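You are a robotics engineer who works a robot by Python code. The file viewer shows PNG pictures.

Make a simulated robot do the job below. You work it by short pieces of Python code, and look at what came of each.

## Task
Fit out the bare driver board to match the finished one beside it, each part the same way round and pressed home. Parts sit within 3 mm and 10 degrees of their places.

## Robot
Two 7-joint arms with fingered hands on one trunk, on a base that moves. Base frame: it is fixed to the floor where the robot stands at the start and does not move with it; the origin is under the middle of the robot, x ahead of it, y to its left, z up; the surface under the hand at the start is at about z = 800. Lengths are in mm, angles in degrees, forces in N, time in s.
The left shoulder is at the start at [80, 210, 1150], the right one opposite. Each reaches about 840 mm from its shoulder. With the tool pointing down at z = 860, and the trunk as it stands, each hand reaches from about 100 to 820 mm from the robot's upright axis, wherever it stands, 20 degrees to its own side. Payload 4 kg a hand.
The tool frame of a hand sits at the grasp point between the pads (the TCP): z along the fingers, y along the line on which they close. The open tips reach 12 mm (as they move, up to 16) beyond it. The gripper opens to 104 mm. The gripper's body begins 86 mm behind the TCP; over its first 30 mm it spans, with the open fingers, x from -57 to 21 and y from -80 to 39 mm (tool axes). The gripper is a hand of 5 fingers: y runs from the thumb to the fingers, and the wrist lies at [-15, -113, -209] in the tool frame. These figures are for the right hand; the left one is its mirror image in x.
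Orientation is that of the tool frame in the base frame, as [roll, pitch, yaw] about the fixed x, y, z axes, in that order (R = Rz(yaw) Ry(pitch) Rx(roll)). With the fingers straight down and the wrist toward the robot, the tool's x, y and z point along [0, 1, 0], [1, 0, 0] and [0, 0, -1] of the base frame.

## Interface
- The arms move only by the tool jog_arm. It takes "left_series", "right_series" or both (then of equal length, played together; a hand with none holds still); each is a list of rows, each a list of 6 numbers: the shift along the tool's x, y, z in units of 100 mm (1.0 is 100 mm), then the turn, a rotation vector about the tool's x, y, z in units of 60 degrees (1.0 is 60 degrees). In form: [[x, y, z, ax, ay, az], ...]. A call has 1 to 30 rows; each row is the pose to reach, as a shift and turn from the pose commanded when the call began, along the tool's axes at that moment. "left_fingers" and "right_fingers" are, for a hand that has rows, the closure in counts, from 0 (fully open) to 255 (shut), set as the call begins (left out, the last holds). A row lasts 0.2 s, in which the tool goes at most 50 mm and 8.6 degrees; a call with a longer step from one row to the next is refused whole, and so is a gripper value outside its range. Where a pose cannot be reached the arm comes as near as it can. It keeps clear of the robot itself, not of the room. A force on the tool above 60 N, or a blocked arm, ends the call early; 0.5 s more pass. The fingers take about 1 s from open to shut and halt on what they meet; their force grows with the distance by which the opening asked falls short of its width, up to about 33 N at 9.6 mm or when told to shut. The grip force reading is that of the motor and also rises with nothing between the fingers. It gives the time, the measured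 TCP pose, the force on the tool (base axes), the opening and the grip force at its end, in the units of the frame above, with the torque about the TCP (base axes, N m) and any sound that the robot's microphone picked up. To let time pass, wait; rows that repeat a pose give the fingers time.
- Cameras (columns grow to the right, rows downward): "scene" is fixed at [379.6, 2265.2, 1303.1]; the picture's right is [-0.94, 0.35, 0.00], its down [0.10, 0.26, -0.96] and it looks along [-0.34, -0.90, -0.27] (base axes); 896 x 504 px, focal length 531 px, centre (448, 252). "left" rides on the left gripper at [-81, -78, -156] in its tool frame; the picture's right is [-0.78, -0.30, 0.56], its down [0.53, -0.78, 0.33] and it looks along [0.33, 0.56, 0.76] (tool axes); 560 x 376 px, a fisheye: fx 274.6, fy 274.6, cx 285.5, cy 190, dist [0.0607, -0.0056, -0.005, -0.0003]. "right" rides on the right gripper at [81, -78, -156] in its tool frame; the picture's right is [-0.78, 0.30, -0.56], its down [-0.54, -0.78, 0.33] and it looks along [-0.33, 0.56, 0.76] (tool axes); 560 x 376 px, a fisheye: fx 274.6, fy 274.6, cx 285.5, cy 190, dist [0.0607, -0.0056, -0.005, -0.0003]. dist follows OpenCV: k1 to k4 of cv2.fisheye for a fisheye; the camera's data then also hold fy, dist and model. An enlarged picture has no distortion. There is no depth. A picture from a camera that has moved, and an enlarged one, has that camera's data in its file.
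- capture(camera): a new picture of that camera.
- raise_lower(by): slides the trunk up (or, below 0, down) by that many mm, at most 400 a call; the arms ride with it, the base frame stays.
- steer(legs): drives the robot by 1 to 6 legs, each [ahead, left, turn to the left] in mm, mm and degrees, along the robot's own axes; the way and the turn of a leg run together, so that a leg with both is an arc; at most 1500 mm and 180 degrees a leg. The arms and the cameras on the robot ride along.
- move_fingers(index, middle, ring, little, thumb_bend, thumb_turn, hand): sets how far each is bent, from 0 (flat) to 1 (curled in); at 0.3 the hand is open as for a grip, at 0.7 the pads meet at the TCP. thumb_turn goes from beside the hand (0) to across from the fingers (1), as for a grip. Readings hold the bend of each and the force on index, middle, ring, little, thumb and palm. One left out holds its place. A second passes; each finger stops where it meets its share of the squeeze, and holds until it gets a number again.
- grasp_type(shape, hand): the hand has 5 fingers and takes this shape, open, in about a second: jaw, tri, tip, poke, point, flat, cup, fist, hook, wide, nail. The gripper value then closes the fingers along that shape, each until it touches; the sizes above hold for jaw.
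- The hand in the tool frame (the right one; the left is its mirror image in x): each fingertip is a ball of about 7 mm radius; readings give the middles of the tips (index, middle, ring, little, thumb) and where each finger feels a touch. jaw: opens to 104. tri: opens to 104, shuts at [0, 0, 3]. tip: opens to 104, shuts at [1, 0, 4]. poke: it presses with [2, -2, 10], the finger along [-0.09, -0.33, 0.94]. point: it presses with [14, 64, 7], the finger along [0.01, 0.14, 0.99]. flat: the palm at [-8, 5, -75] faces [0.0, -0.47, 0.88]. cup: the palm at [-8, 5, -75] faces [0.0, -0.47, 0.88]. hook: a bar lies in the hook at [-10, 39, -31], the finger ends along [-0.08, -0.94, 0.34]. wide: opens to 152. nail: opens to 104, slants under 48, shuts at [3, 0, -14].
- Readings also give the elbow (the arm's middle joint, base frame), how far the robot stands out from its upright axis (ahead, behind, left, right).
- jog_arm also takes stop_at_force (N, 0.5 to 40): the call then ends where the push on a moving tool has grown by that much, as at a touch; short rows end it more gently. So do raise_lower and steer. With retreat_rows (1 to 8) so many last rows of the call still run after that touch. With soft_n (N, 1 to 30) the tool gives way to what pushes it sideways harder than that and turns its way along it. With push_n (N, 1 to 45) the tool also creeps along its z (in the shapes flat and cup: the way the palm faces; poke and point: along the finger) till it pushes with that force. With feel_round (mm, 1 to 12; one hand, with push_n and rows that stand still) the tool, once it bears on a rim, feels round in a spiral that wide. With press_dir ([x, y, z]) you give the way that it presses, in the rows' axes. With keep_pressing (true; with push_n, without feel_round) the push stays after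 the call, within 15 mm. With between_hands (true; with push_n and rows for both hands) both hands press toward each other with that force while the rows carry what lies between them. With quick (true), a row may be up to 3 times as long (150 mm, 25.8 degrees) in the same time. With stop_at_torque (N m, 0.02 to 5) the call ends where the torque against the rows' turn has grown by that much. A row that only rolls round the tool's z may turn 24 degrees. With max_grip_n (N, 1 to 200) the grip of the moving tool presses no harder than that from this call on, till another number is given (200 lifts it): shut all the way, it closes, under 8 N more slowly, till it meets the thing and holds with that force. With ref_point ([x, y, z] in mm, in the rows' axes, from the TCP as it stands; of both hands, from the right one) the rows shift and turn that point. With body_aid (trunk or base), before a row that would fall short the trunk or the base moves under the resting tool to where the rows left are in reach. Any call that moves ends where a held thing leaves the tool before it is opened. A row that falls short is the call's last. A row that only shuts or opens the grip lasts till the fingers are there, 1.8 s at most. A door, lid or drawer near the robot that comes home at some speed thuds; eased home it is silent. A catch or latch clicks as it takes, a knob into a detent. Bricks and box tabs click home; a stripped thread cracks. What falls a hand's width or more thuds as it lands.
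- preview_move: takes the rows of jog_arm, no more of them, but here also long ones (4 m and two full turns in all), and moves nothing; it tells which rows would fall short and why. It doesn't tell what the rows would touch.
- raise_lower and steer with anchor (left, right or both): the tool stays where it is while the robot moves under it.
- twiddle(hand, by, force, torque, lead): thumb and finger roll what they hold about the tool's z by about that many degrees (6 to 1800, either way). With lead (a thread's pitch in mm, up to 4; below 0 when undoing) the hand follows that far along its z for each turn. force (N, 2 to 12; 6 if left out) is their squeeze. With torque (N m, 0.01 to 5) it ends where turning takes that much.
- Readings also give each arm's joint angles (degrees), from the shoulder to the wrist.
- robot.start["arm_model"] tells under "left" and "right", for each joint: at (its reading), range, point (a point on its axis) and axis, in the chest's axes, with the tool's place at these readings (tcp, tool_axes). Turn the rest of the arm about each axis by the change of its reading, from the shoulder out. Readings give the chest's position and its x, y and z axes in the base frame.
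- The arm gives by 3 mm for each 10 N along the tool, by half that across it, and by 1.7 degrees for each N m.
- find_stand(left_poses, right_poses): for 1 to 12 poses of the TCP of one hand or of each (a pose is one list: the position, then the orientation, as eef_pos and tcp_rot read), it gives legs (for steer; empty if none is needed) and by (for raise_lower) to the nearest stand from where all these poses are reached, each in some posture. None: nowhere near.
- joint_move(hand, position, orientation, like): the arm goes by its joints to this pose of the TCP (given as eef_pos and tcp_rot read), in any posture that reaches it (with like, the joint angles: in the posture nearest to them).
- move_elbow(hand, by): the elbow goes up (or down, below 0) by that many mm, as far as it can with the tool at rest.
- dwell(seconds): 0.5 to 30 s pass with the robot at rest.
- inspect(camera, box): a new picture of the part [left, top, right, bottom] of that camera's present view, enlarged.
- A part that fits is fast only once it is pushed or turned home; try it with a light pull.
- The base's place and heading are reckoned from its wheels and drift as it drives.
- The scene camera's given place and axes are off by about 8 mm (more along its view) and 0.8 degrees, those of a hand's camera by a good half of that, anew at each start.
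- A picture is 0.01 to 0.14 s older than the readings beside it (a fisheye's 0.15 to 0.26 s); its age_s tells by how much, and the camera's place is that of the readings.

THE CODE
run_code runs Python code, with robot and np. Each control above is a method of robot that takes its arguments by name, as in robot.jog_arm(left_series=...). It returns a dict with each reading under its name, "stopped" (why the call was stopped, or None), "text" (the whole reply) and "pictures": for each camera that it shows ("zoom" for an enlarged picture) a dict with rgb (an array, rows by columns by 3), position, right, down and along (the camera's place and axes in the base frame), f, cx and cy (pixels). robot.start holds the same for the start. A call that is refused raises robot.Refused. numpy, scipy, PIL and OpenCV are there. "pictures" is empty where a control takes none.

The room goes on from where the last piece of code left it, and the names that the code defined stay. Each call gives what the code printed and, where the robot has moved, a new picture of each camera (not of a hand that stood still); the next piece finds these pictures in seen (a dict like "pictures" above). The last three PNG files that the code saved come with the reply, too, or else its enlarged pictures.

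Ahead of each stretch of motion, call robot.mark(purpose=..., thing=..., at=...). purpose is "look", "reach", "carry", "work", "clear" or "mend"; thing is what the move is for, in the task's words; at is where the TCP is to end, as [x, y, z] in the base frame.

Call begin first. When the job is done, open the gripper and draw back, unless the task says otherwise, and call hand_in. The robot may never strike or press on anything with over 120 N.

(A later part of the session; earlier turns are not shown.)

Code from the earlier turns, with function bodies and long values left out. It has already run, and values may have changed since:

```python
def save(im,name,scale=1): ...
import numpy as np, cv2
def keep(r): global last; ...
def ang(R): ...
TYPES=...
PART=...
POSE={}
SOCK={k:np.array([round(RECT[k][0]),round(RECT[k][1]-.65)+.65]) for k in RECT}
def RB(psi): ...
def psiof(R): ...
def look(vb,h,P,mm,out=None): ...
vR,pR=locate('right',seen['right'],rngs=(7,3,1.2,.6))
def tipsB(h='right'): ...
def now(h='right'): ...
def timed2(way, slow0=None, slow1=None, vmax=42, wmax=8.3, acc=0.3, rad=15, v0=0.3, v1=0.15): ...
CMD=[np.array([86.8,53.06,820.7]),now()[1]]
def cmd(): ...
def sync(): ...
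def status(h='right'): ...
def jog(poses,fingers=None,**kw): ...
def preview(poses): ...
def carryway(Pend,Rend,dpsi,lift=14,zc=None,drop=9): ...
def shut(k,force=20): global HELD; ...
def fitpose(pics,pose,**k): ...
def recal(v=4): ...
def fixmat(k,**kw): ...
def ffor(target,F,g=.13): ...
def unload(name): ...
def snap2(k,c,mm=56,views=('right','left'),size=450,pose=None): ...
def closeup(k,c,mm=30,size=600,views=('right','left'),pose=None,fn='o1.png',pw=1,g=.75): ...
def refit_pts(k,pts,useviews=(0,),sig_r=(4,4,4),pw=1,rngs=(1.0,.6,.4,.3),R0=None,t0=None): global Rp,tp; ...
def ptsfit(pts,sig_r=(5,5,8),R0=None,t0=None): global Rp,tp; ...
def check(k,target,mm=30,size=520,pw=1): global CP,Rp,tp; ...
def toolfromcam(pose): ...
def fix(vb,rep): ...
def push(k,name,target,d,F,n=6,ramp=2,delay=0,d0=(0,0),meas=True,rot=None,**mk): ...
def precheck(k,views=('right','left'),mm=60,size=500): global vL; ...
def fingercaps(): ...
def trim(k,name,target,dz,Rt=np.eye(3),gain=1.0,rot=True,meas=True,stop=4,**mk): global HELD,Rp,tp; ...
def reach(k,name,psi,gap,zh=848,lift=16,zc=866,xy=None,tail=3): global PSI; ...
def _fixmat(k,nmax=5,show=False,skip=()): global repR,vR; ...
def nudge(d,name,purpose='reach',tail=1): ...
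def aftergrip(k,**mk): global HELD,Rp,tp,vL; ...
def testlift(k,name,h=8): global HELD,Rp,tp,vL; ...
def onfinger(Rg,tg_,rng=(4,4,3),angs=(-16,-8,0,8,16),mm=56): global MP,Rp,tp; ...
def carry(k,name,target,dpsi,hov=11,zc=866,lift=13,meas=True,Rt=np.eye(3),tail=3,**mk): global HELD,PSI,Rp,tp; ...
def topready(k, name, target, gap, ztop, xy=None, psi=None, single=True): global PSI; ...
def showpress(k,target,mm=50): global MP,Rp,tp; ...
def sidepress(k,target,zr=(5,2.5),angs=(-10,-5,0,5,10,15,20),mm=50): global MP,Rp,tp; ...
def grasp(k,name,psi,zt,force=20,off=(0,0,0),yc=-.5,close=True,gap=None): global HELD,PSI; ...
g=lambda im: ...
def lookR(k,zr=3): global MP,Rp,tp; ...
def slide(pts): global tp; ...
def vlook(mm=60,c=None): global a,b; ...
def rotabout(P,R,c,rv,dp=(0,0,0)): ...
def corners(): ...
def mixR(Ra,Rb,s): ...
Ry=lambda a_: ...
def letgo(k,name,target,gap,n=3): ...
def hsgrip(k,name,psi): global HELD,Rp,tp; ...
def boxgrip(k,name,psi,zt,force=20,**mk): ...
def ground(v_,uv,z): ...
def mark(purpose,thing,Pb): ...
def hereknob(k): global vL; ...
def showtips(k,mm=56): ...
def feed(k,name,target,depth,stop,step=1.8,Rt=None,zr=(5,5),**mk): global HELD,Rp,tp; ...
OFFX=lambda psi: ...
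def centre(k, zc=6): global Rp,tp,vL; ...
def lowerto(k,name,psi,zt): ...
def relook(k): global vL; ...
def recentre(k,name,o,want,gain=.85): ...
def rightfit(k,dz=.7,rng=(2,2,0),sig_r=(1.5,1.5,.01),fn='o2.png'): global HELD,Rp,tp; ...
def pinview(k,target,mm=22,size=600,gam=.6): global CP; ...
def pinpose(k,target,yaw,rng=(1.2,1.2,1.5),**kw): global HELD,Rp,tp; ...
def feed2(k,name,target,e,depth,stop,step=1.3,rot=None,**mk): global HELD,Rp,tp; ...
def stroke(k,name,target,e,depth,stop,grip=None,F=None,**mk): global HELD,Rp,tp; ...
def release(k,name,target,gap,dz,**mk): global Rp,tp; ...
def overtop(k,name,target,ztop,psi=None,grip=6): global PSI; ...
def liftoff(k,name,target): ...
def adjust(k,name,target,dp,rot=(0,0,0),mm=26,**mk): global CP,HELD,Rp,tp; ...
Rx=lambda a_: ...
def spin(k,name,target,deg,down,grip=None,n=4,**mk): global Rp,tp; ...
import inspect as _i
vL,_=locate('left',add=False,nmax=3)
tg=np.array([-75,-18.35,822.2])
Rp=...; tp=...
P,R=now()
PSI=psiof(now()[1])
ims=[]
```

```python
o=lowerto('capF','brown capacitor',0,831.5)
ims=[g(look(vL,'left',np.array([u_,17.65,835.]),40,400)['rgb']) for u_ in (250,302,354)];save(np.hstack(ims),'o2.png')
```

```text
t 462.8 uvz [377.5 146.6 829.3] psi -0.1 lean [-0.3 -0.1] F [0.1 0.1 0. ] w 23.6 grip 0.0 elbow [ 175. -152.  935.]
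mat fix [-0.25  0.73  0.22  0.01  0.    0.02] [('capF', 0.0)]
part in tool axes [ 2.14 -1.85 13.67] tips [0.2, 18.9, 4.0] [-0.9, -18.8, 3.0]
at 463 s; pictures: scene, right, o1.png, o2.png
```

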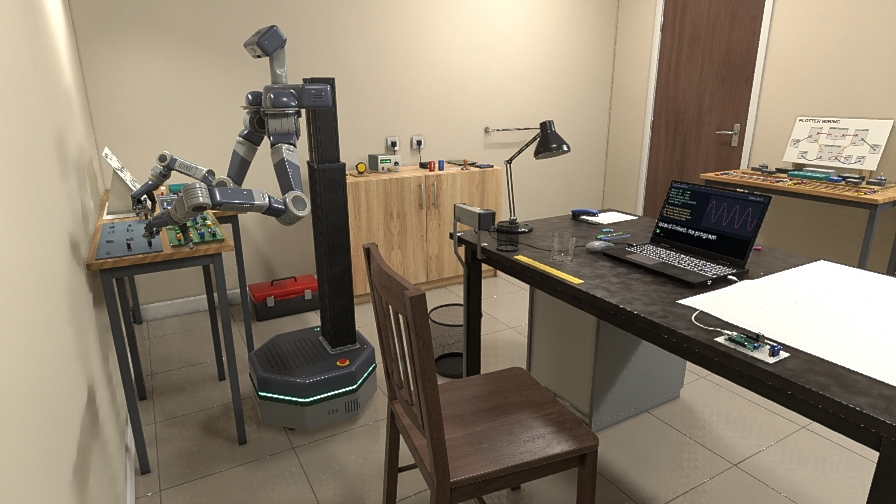

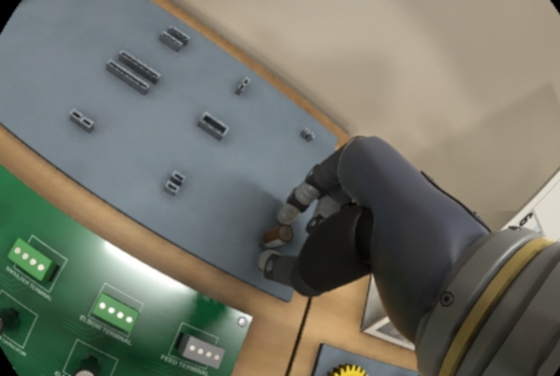

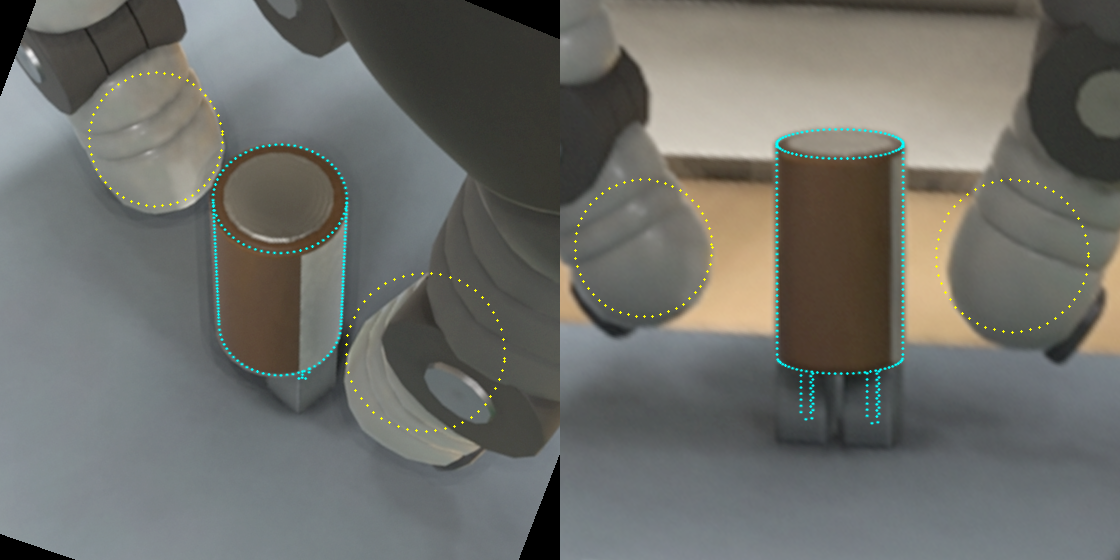

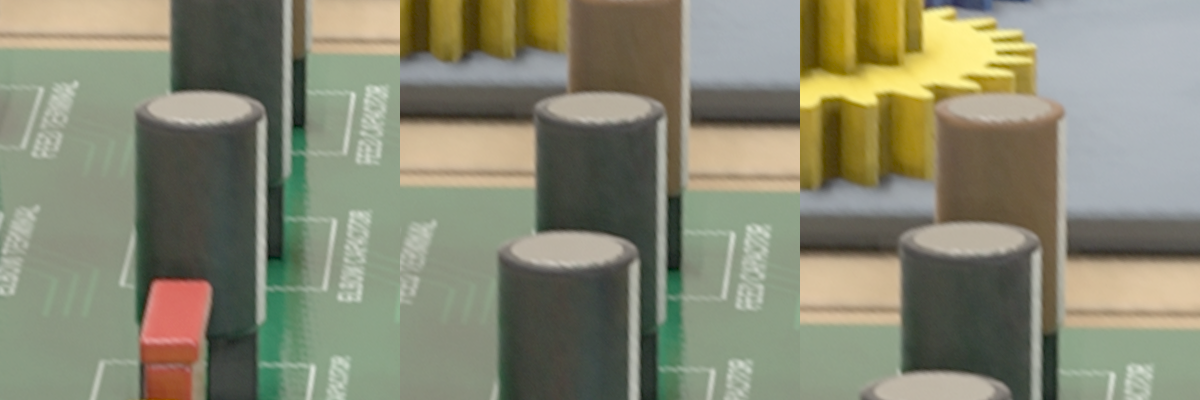

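```python
o=recentre('capF','brown capacitor',o,(0.4,-.6,15.2))
```

```text
t 463.5 uvz [378.1 145.2 831.4] psi -0.2 lean [-0.3 -0.1] F [0.7 0.6 0.3] w 23.6 grip 0.2 elbow [ 180. -149.  936.]
mat fix [ 0.35  0.36  0.35  0.01 -0.01 -0.  ] [('capF', 0.0)]
part in tool axes [ 2.36 -1.62 14.67] tips [0.2, 18.9, 4.0] [-0.9, -18.8, 3.0]
at 464 s; pictures: scene, o1.png
```

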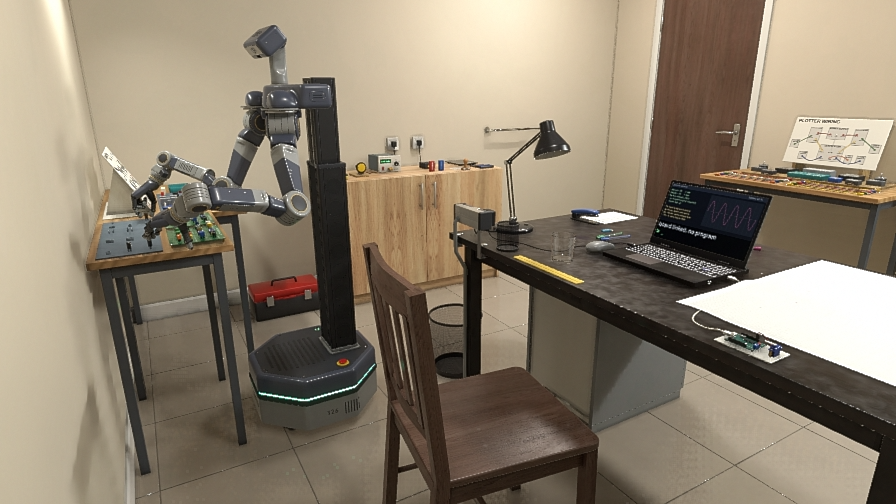

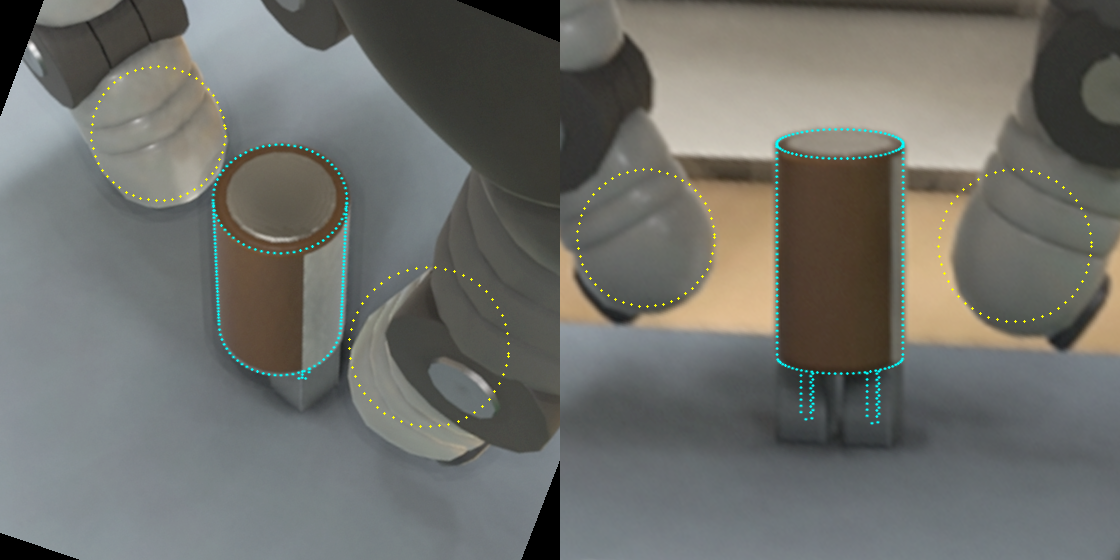

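```python
o=recentre('capF','brown capacitor',o,(0.4,-.6,15.0),gain=.95)
```

```text
t 464.2 uvz [372.9 144.8 831.1] psi -0.2 lean [-0.3 -0.1] F [ 0.7 -0.6 -0.6] w 23.6 grip 0.1 elbow [ 176. -155.  935.]
mat fix [-0.76  0.2  -0.26  0.    0.01  0.02] [('capF', 0.0)]
part in tool axes [-1.4   0.56 15.65] tips [0.2, 18.9, 4.0] [-0.9, -18.8, 3.0]
at 464 s; pictures: scene, right, o1.png
```

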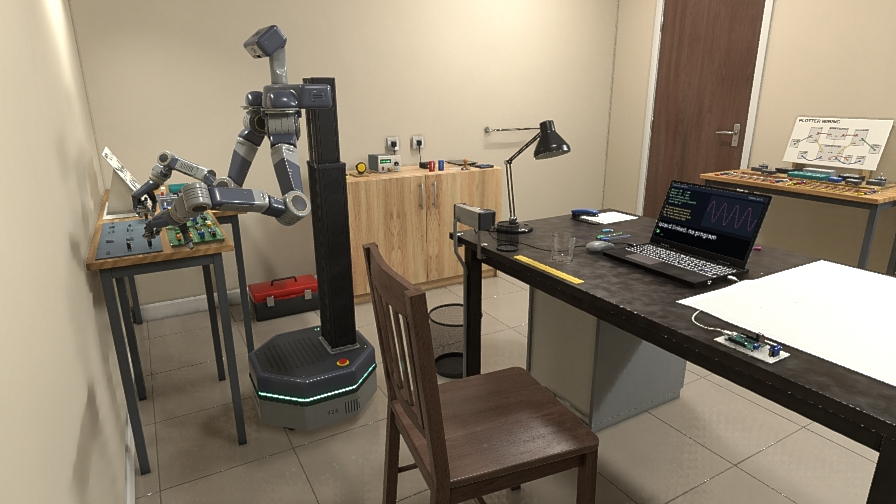

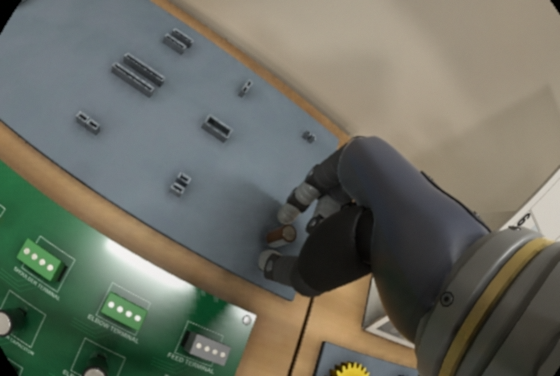

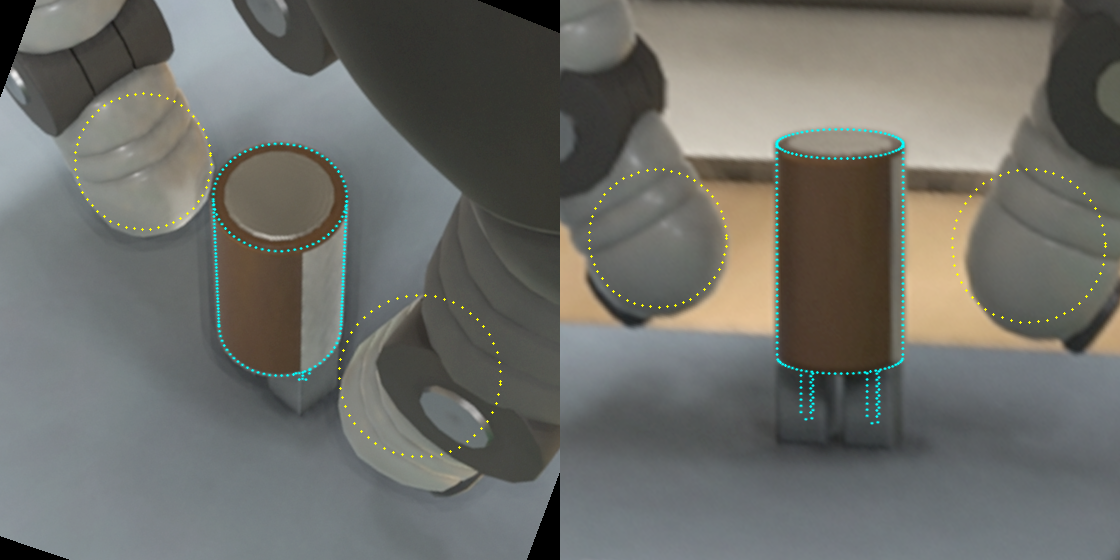

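```python
keep(robot.dwell(seconds=.6)); o=relook('capF')
```

```text
mat fix [-0.77  0.17 -0.27  0.    0.01  0.02] [('capF', 0.0)]
part in tool axes [-1.34  0.39 15.71] tips [0.2, 18.9, 4.0] [-0.9, -18.8, 3.0]
at 465 s; pictures: scene, o1.png
```

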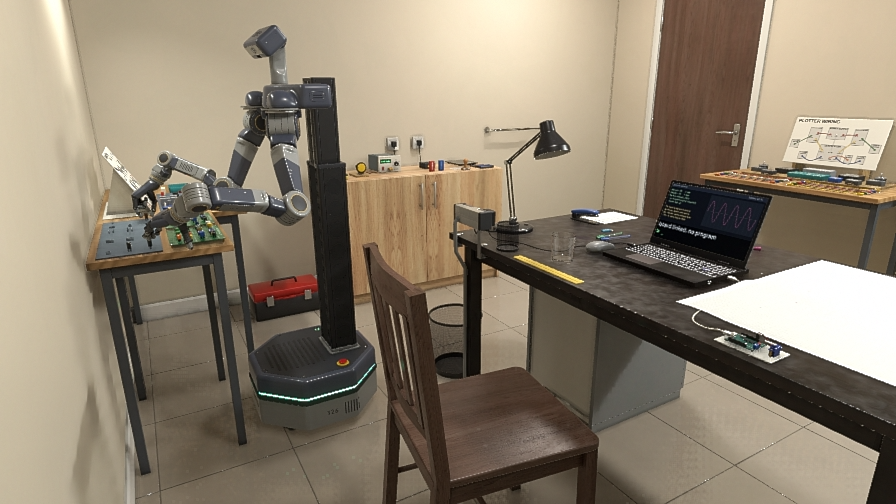

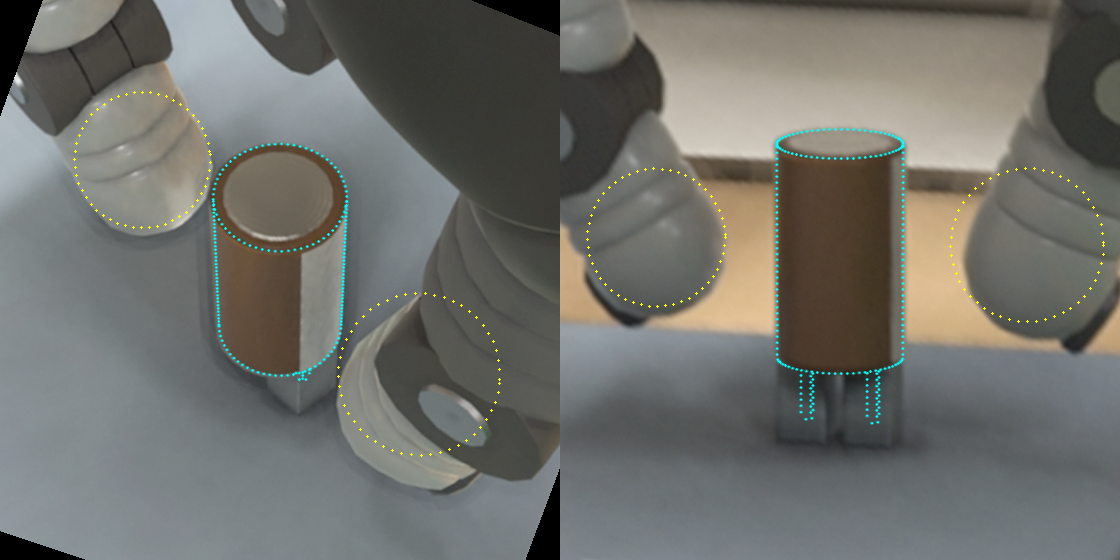

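```python
o=recentre('capF','brown capacitor',o,(0.4,-.6,15.4),gain=.65)
```

```text
t 465.5 uvz [374.9 145.9 832.4] psi -0.2 lean [-0.4 -0.1] F [ 0.3  0.  -0.1] w 23.6 grip 0.1 elbow [ 177. -154.  934.]
mat fix [-0.6   0.88  0.12  0.01  0.01  0.03] [('capF', 0.0)]
part in tool axes [-0.71 -0.26 16.25] tips [0.2, 18.9, 4.0] [-0.9, -18.8, 3.0]
at 466 s; pictures: scene, o1.png
```

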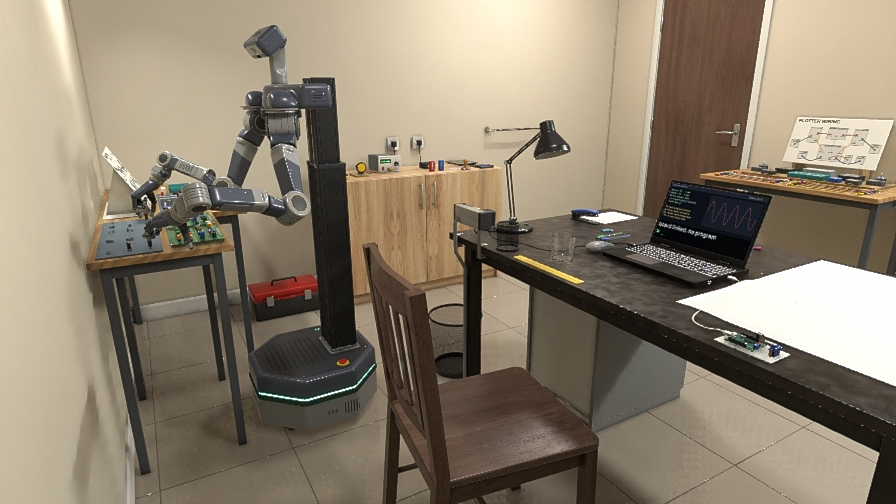

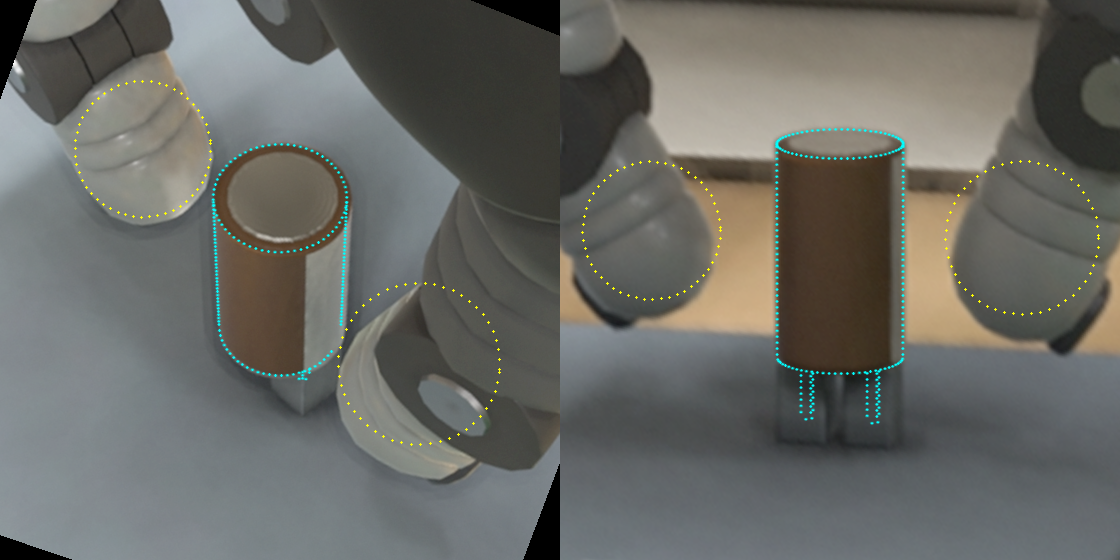

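```python
P,R=cmd();P1=P+R@np.array([-.55,-.2,0]);mark('reach','brown capacitor',P1)
jog([(P1,R),(P1,R)],255,max_grip_n=7.5);print(last['right_gripper_force'])
if last['right_gripper_force']<5: shut('capF',7.5)
print('touch',last.get('right_touch'),'tips',last['right_fingertips'][0],last['right_fingertips'][4])
aftergrip('capF',pw=0,sig_r=(3,3,.01),yaws=[(0,0,0),(0,4,0),(0,-4,0)]);print('tips in part',((tipsB()[[0,4]]-tp)@Rp).round(1))
```

```text
t 467.2 uvz [375.3 143.5 832. ] psi -0.2 lean [-0.3 -0.1] F [ 0.4 -0.7  0.2] w 6.7 grip 7.7 elbow [ 177. -154.  934.]
7.7
touch [[0.8, 5.9, 3.3], None, None, None, [0.6, -7.3, 2.6]] tips [0.9, 10.2, 3.8] [-0.7, -11.6, 2.5]
mat fix [0. 0. 0. 0. 0. 0.] []
  fit n [104, 116] mad [0.06, 0.08] {}
capF at [373.96 143.79 816.41] yaw,lean [-0.    0.09  0.78] vs guess [-1.04 -0.86 -0.49]
in hand [ 1.47 -0.15 14.39]
tips in part [[  0.6  10.2  10.7]
 [  2.2 -11.6  11.8]]
at 467 s; pictures: scene, right, o2.png
```

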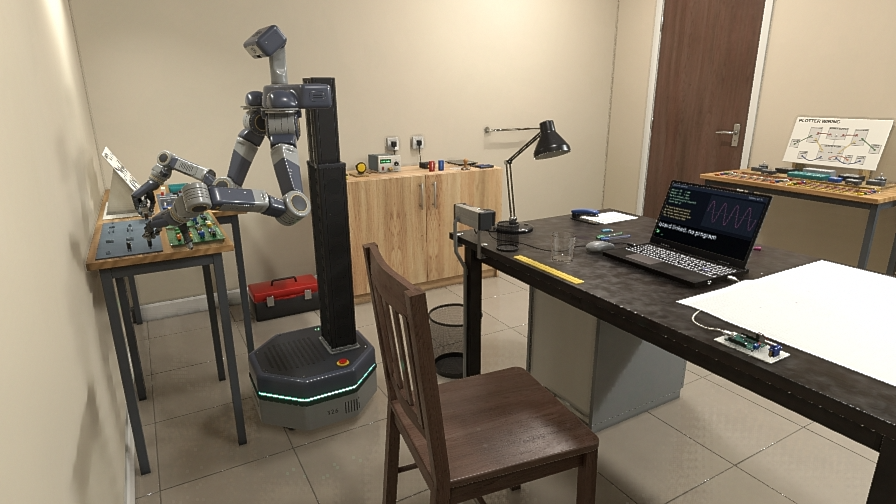

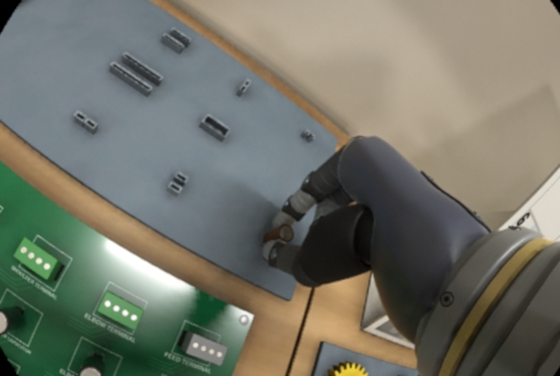

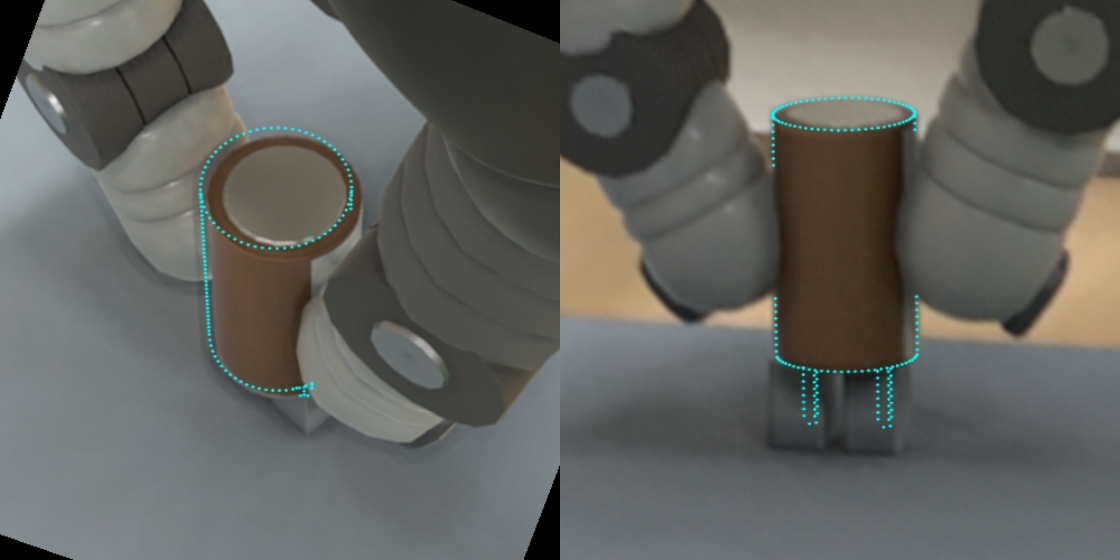

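```python
P,R=now();HELD=(R.T@np.eye(3),np.array([.6,-.7,15.0]));sync()
tg=np.r_[SOCK['capF'],822.2];print(tg)
print(carry('capF','brown capacitor',tg,0,hov=13,zc=876,lift=14,pw=0,sig_r=(4,4,.01),yaws=[(0,0,0),(0,5,0),(0,-5,0)],rng=(2.4,2.4,2.4)))
print('tips in part',((tipsB()[[0,4]]-tp)@Rp).round(1))
save(np.hstack([g(look(v_,h,tg+[0,0,6],30,600)['rgb']) for v_,h in((vR,'right'),(vL,'left'))]),'o2.png')
```

```text
[ 84.    17.65 822.2 ]
t 470.8 uvz [ 84.3  16.7 851.6] psi -0.2 lean [-0.2 -0.2] F [0.5 0.2 0.1] w 8.2 grip 7.1 elbow [ 212. -319.  892.]
  fit n [111, 123] mad [0.09, 0.1] {}
capF at [ 83.84  16.89 836.58] yaw,lean [0.   0.16 0.84] vs guess [-0.86  0.01 -0.15]
error to socket [-0.16 -0.76 14.38] hand-asked [ 0.72 -0.78  1.53] in hand [ 1.45 -0.7  15.15]
True
tips in part [[  0.6  10.8  11.5]
 [  0.9 -11.7  12.6]]
at 471 s; pictures: scene, right, o1.png, o2.png
```

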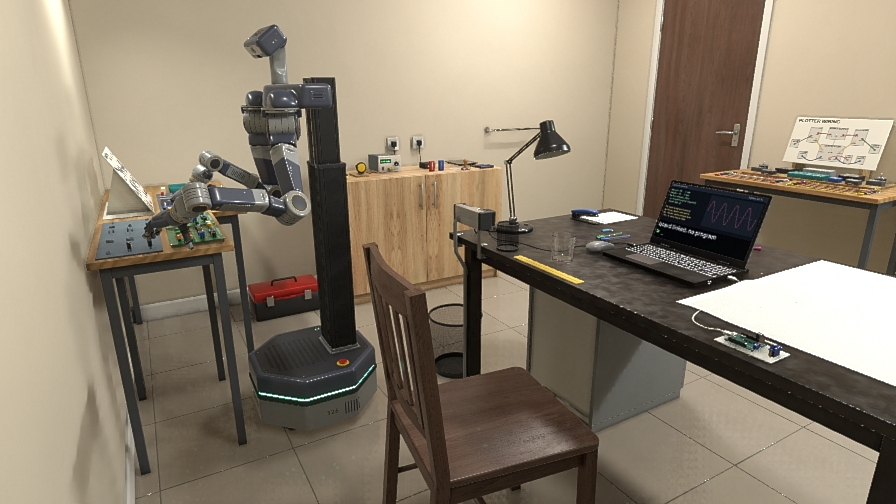

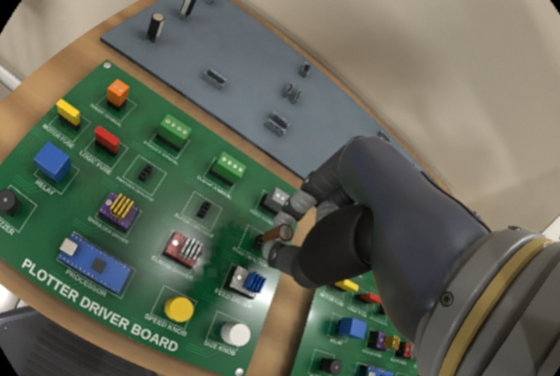

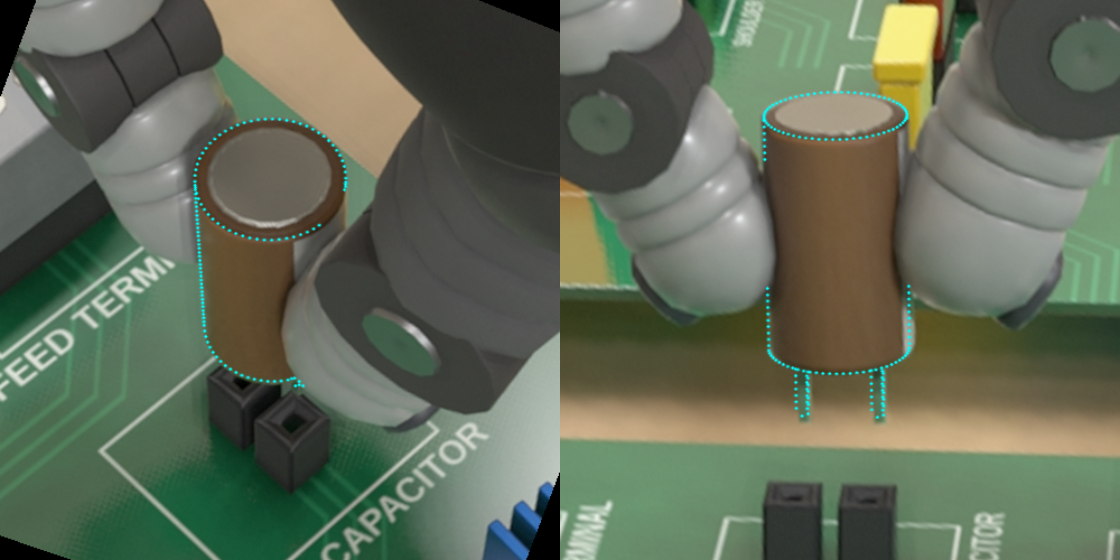

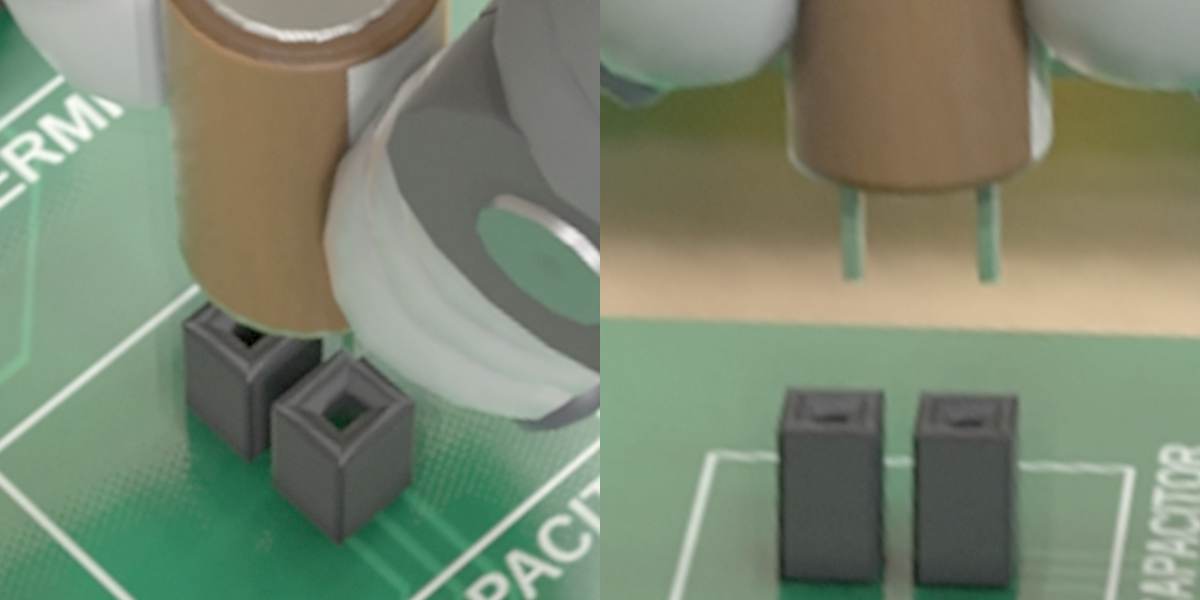

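```python
trim('capF','brown capacitor',tg,8.6,pw=0,sig_r=(3,3,.01),rot=False,gain=.9,yaws=[(0,0,0),(0,3,0),(0,-3,0)])
print('pin tips',(tp+Rp@[0,0,-7]-tg).round(2),'tips in part',((tipsB()[[0,4]]-tp)@Rp).round(1))
save(np.hstack([g(look(v_,h,tg+[0,0,3],24,600)['rgb']) for v_,h in((vR,'right'),(vL,'left'))]),'o2.png')
```

```text
t 472.2 uvz [ 86.3  21.1 844. ] psi -0.2 lean [-0.3 -0.1] F [ 0.3 -0.9  0.2] w 8.2 grip 7.6 elbow [ 216. -323.  889.]
  fit n [118, 124] mad [0.08, 0.08] {}
capF at [ 83.77  18.27 831.26] yaw,lean [0.03 0.37 1.97] vs guess [-0.23 -0.38  0.1 ]
error to socket [-0.23  0.62  9.06] hand-asked [0.02 1.07 0.36] asked move [ 0.14  0.68 -5.78] in hand [ 1.69 -1.08 15.05]
pin tips [-0.28  0.38  2.06] tips in part [[  0.8  10.9  11.6]
 [  1.  -11.5  12.3]]
at 472 s; pictures: scene, right, o1.png, o2.png
```

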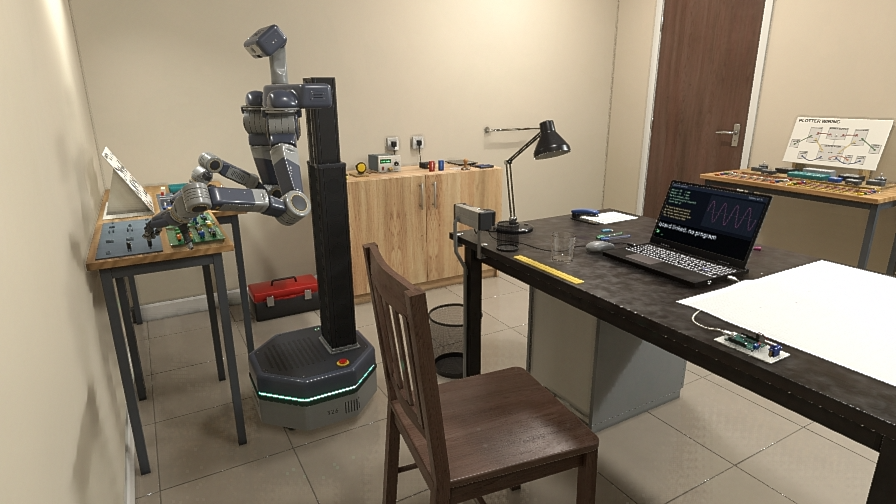

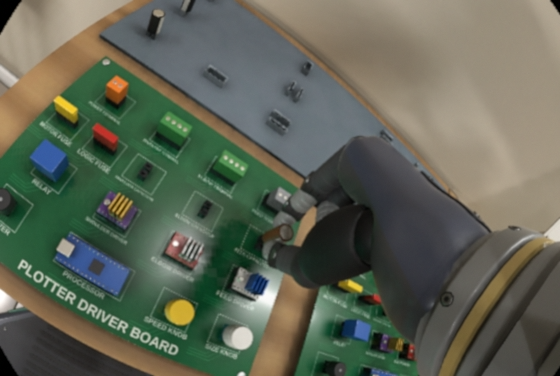

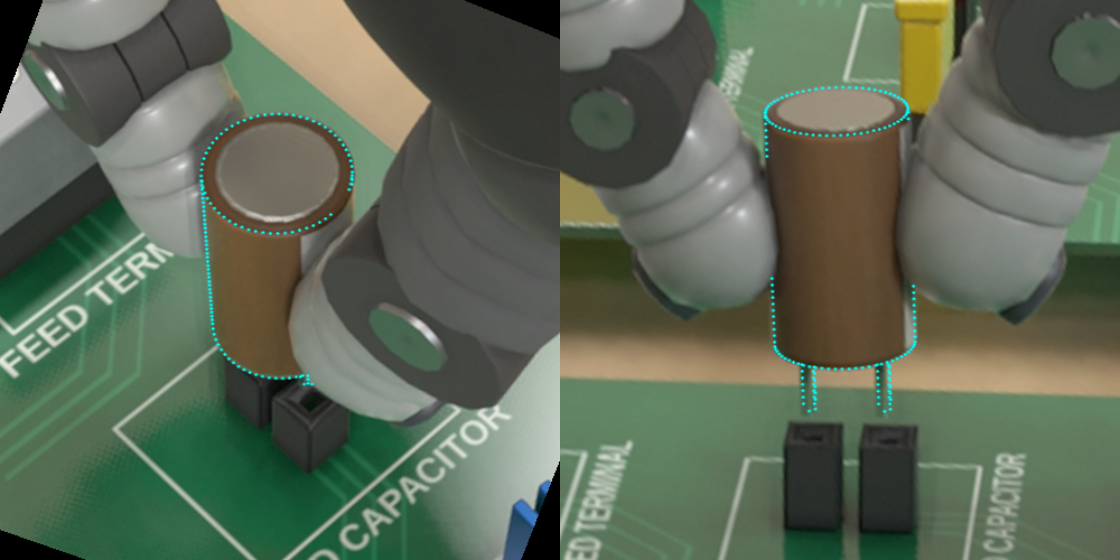

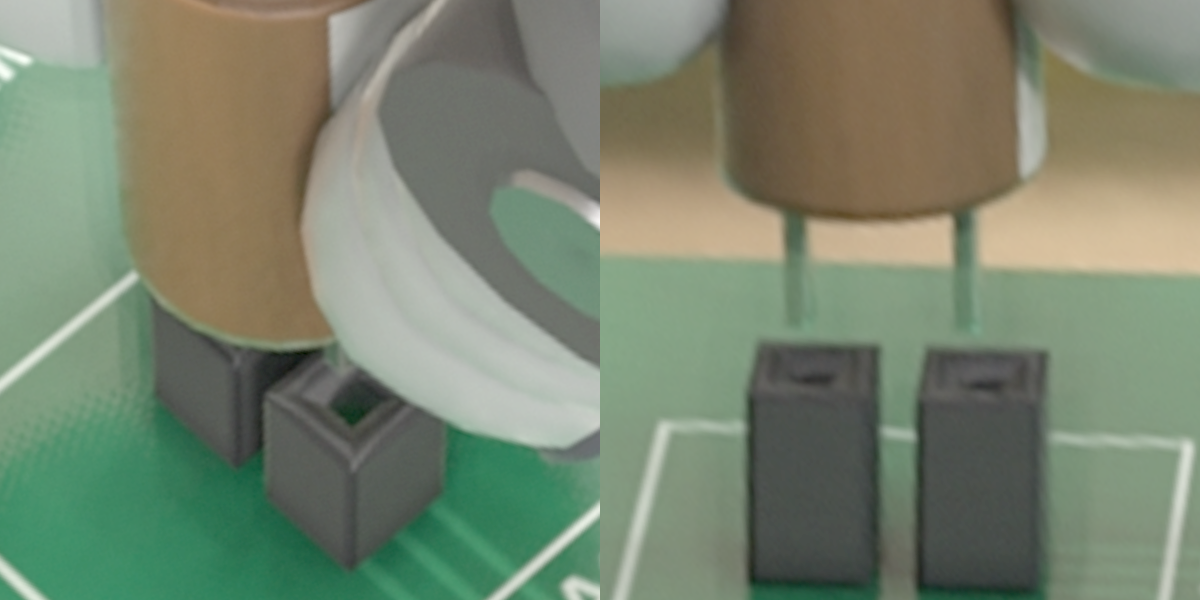

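```python
feed2('capF','brown capacitor',tg,np.array([.25,-.4]),5.6,4.5,step=1.1,pw=0,sig_r=(4,4,.01),yaws=[(0,0,0),(0,4,0),(0,-4,0)])
print('pin tips',(tp+Rp@[0,0,-7]-tg).round(2),last['right_fingertips'][0],last['right_fingertips'][4])
save(np.hstack([g(look(v_,h,tg+[0,0,3],24,600)['rgb']) for v_,h in((vR,'right'),(vL,'left'))]),'o2.png')
```

```text
t 474.2 uvz [ 85.   17.4 844.2] psi -0.1 lean [-0.4 -0. ] F [-0.5  0.4  2.8] w 8.3 grip 7.3 elbow [ 218. -324.  890.]
[1.06, 0.06, 2.73] [[1.0, 6.7, 3.9], None, None, None, [1.1, -5.8, 3.2]]
  fit n [120, 126] mad [0.06, 0.09] {}
capF at [ 83.77  17.56 828.06] yaw,lean [0.06 1.77 0.55] vs guess [-0.23 -0.09 -0.35]
error [-0.23 -0.09  5.86] tips in part [[  0.8  10.8  10.9]
 [  1.  -11.7  12.1]]
pin tips [-0.45 -0.16 -1.14] [0.9, 10.2, 3.8] [0.6, -12.2, 2.4]
at 474 s; pictures: scene, right, o1.png, o2.png
```

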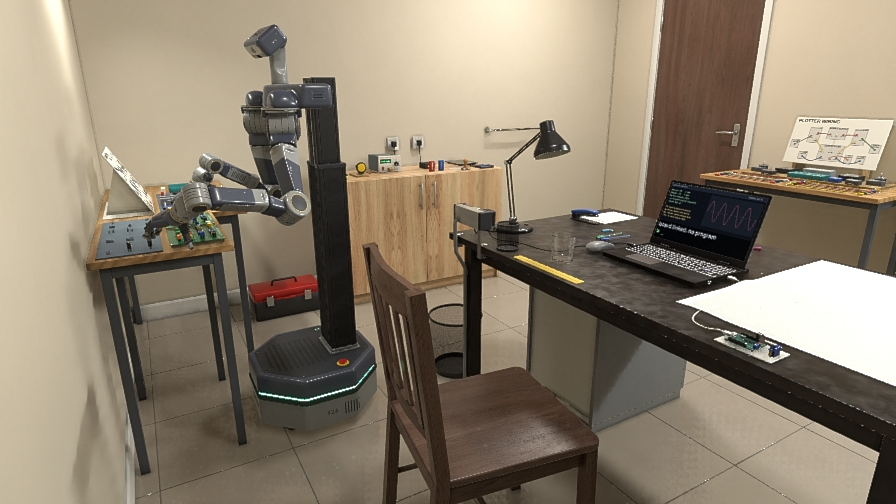

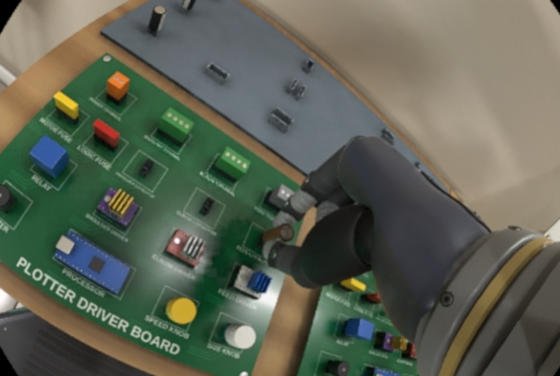

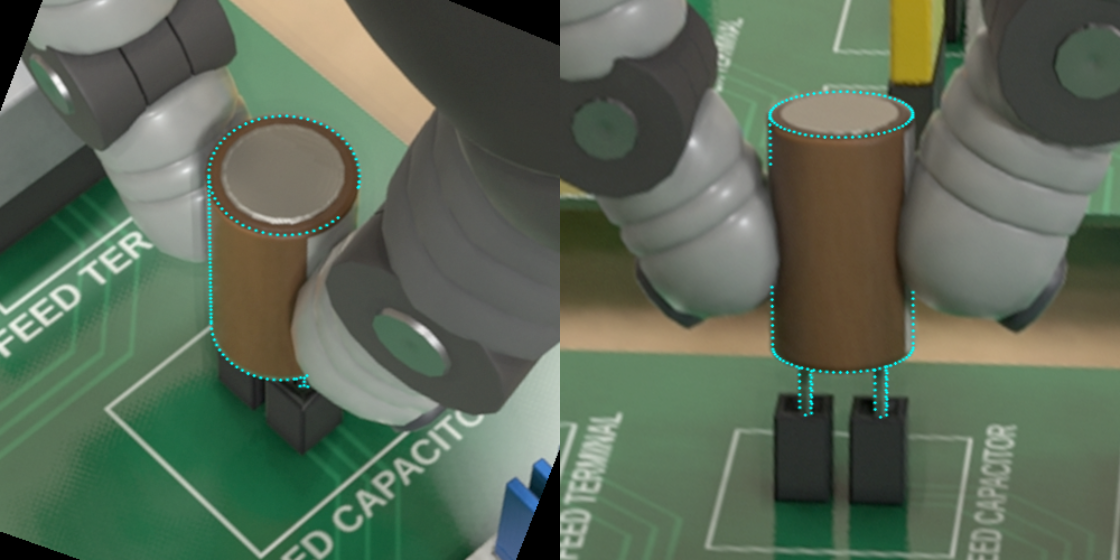

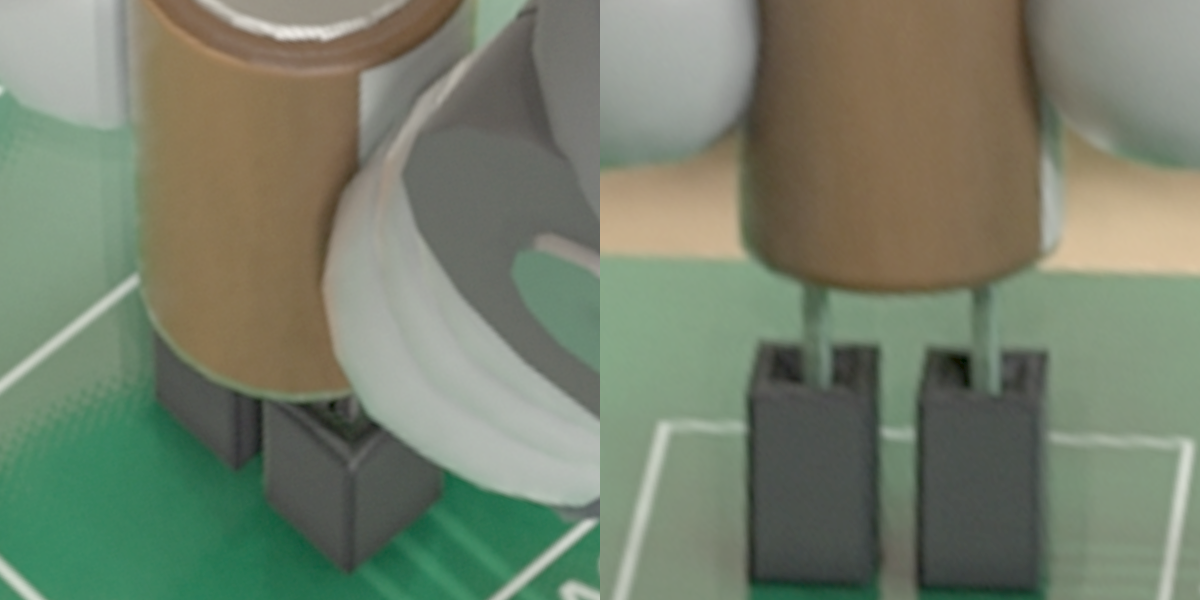

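```python
stroke('capF','brown capacitor',tg,np.array([-.1,0.]),7,10,grip=11,F=5,pw=0,sig_r=(4,4,.01),yaws=[(0,0,0),(0,4,0),(0,-4,0)])
print('pin tips',(tp+Rp@[0,0,-7]-tg).round(2),last['right_fingertips'][0],last['right_fingertips'][4])
save(np.hstack([g(look(v_,h,tg+[0,0,3],24,600)['rgb']) for v_,h in((vR,'right'),(vL,'left'))]),'o2.png')
```

```text
t 476.4 uvz [ 86.5  17.8 836.3] psi -0.3 lean [-0.5  0.3] F [-0.4  1.   6.7] w 8.3 grip 10.6 elbow [ 225. -326.  891.]
   !! ['heard: snap']
[1.44, 0.36, 6.08] [[1.4, 7.3, 3.7], None, None, None, [1.5, -6.5, 2.8]]
  fit n [123, 122] mad [0.08, 0.12] {}
capF at [ 83.67  17.48 822.55] yaw,lean [0.04 0.84 0.34] vs guess [-0.33 -0.17 -0.61]
error [-0.33 -0.17  0.35] tips in part [[  1.1  10.7  10.3]
 [  1.3 -11.7  11.5]]
pin tips [-0.44 -0.22 -6.65] [0.9, 10.2, 3.8] [0.6, -12.2, 2.4]
at 476 s; pictures: scene, right, o1.png, o2.png
```

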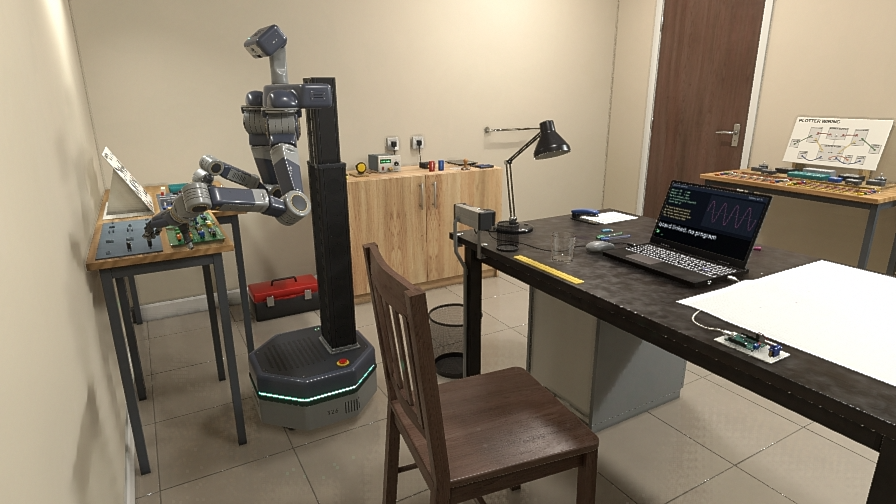

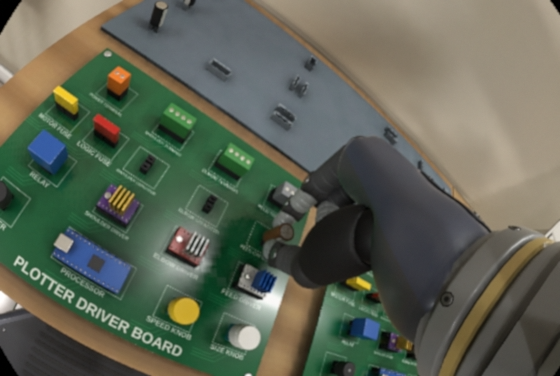

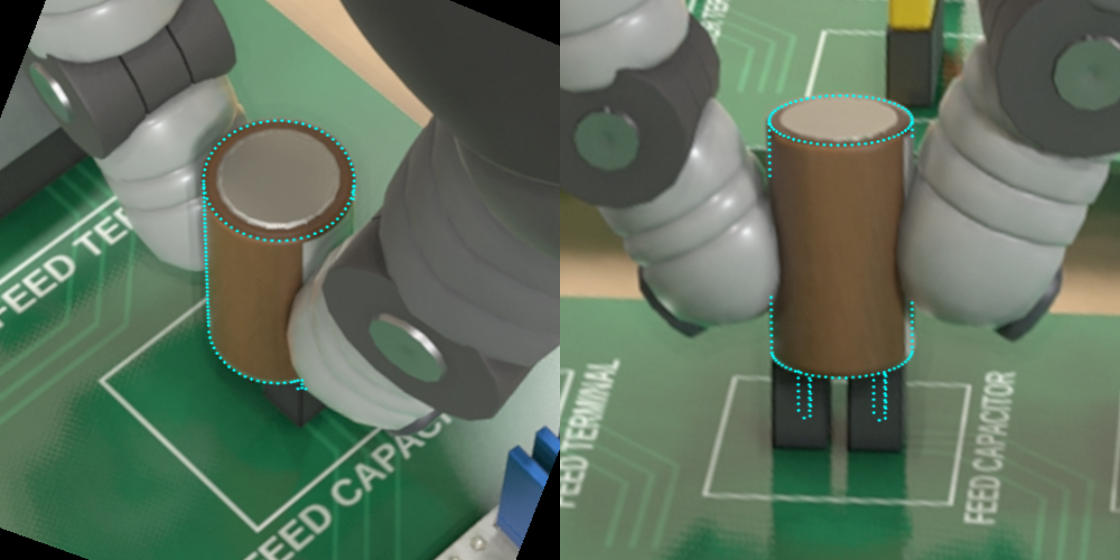

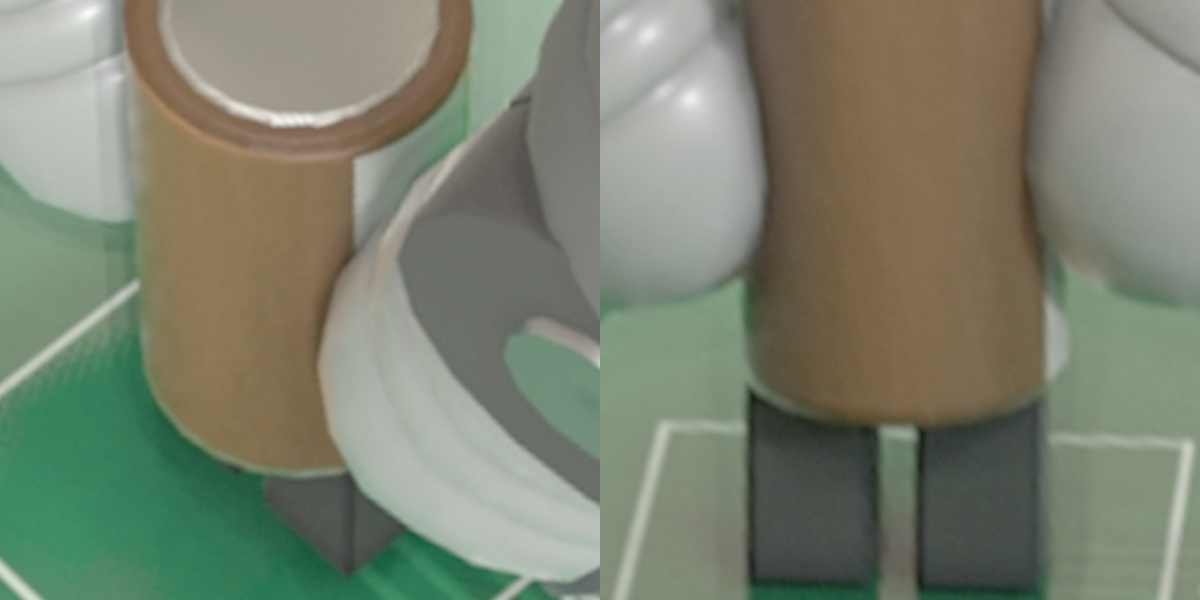

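```python
stroke('capF','brown capacitor',tg,np.array([-.3,0.]),2.8,6,F=4,pw=0,sig_r=(4,4,.01),yaws=[(0,0,0),(0,3,0),(0,-3,0)])
print(last['right_fingertips'][0],last['right_fingertips'][4])
for a_,b_ in ((0,0),(30,-60),(45,-45),(60,-30),(75,-15),(90,0)):
    R_=RB(a_);ps=timed2(carryway(np.array([-105,144.65,856.]),R_,a_,18,874),slow0=(4,5));print(a_,len(ps),preview(ps))
```

```text
t 477.8 uvz [ 85.2  17.5 835.9] psi -0.2 lean [-0.5  0.2] F [-0.6  1.7  8.9] w 8.4 grip 11.3 elbow [ 226. -328.  894.]
[1.67, 0.01, 9.43] [[0.9, 6.5, 4.4], None, None, None, [0.9, -5.3, 3.6]]
  fit n [119, 122] mad [0.08, 0.11] {}
capF at [ 83.58  17.37 822.18] yaw,lean [ 0.05  0.28 -0.17] vs guess [-0.42 -0.28 -0.63]
error [-0.42 -0.28 -0.02] tips in part [[  1.   10.7   9.7]
 [  1.3 -11.7  11. ]]
[0.9, 10.2, 3.8] [0.6, -12.2, 2.4]
0 10 True
30 10 True
45 11 True
60 12 True
75 14 True
90 15 True
at 478 s; pictures: scene, o1.png
```

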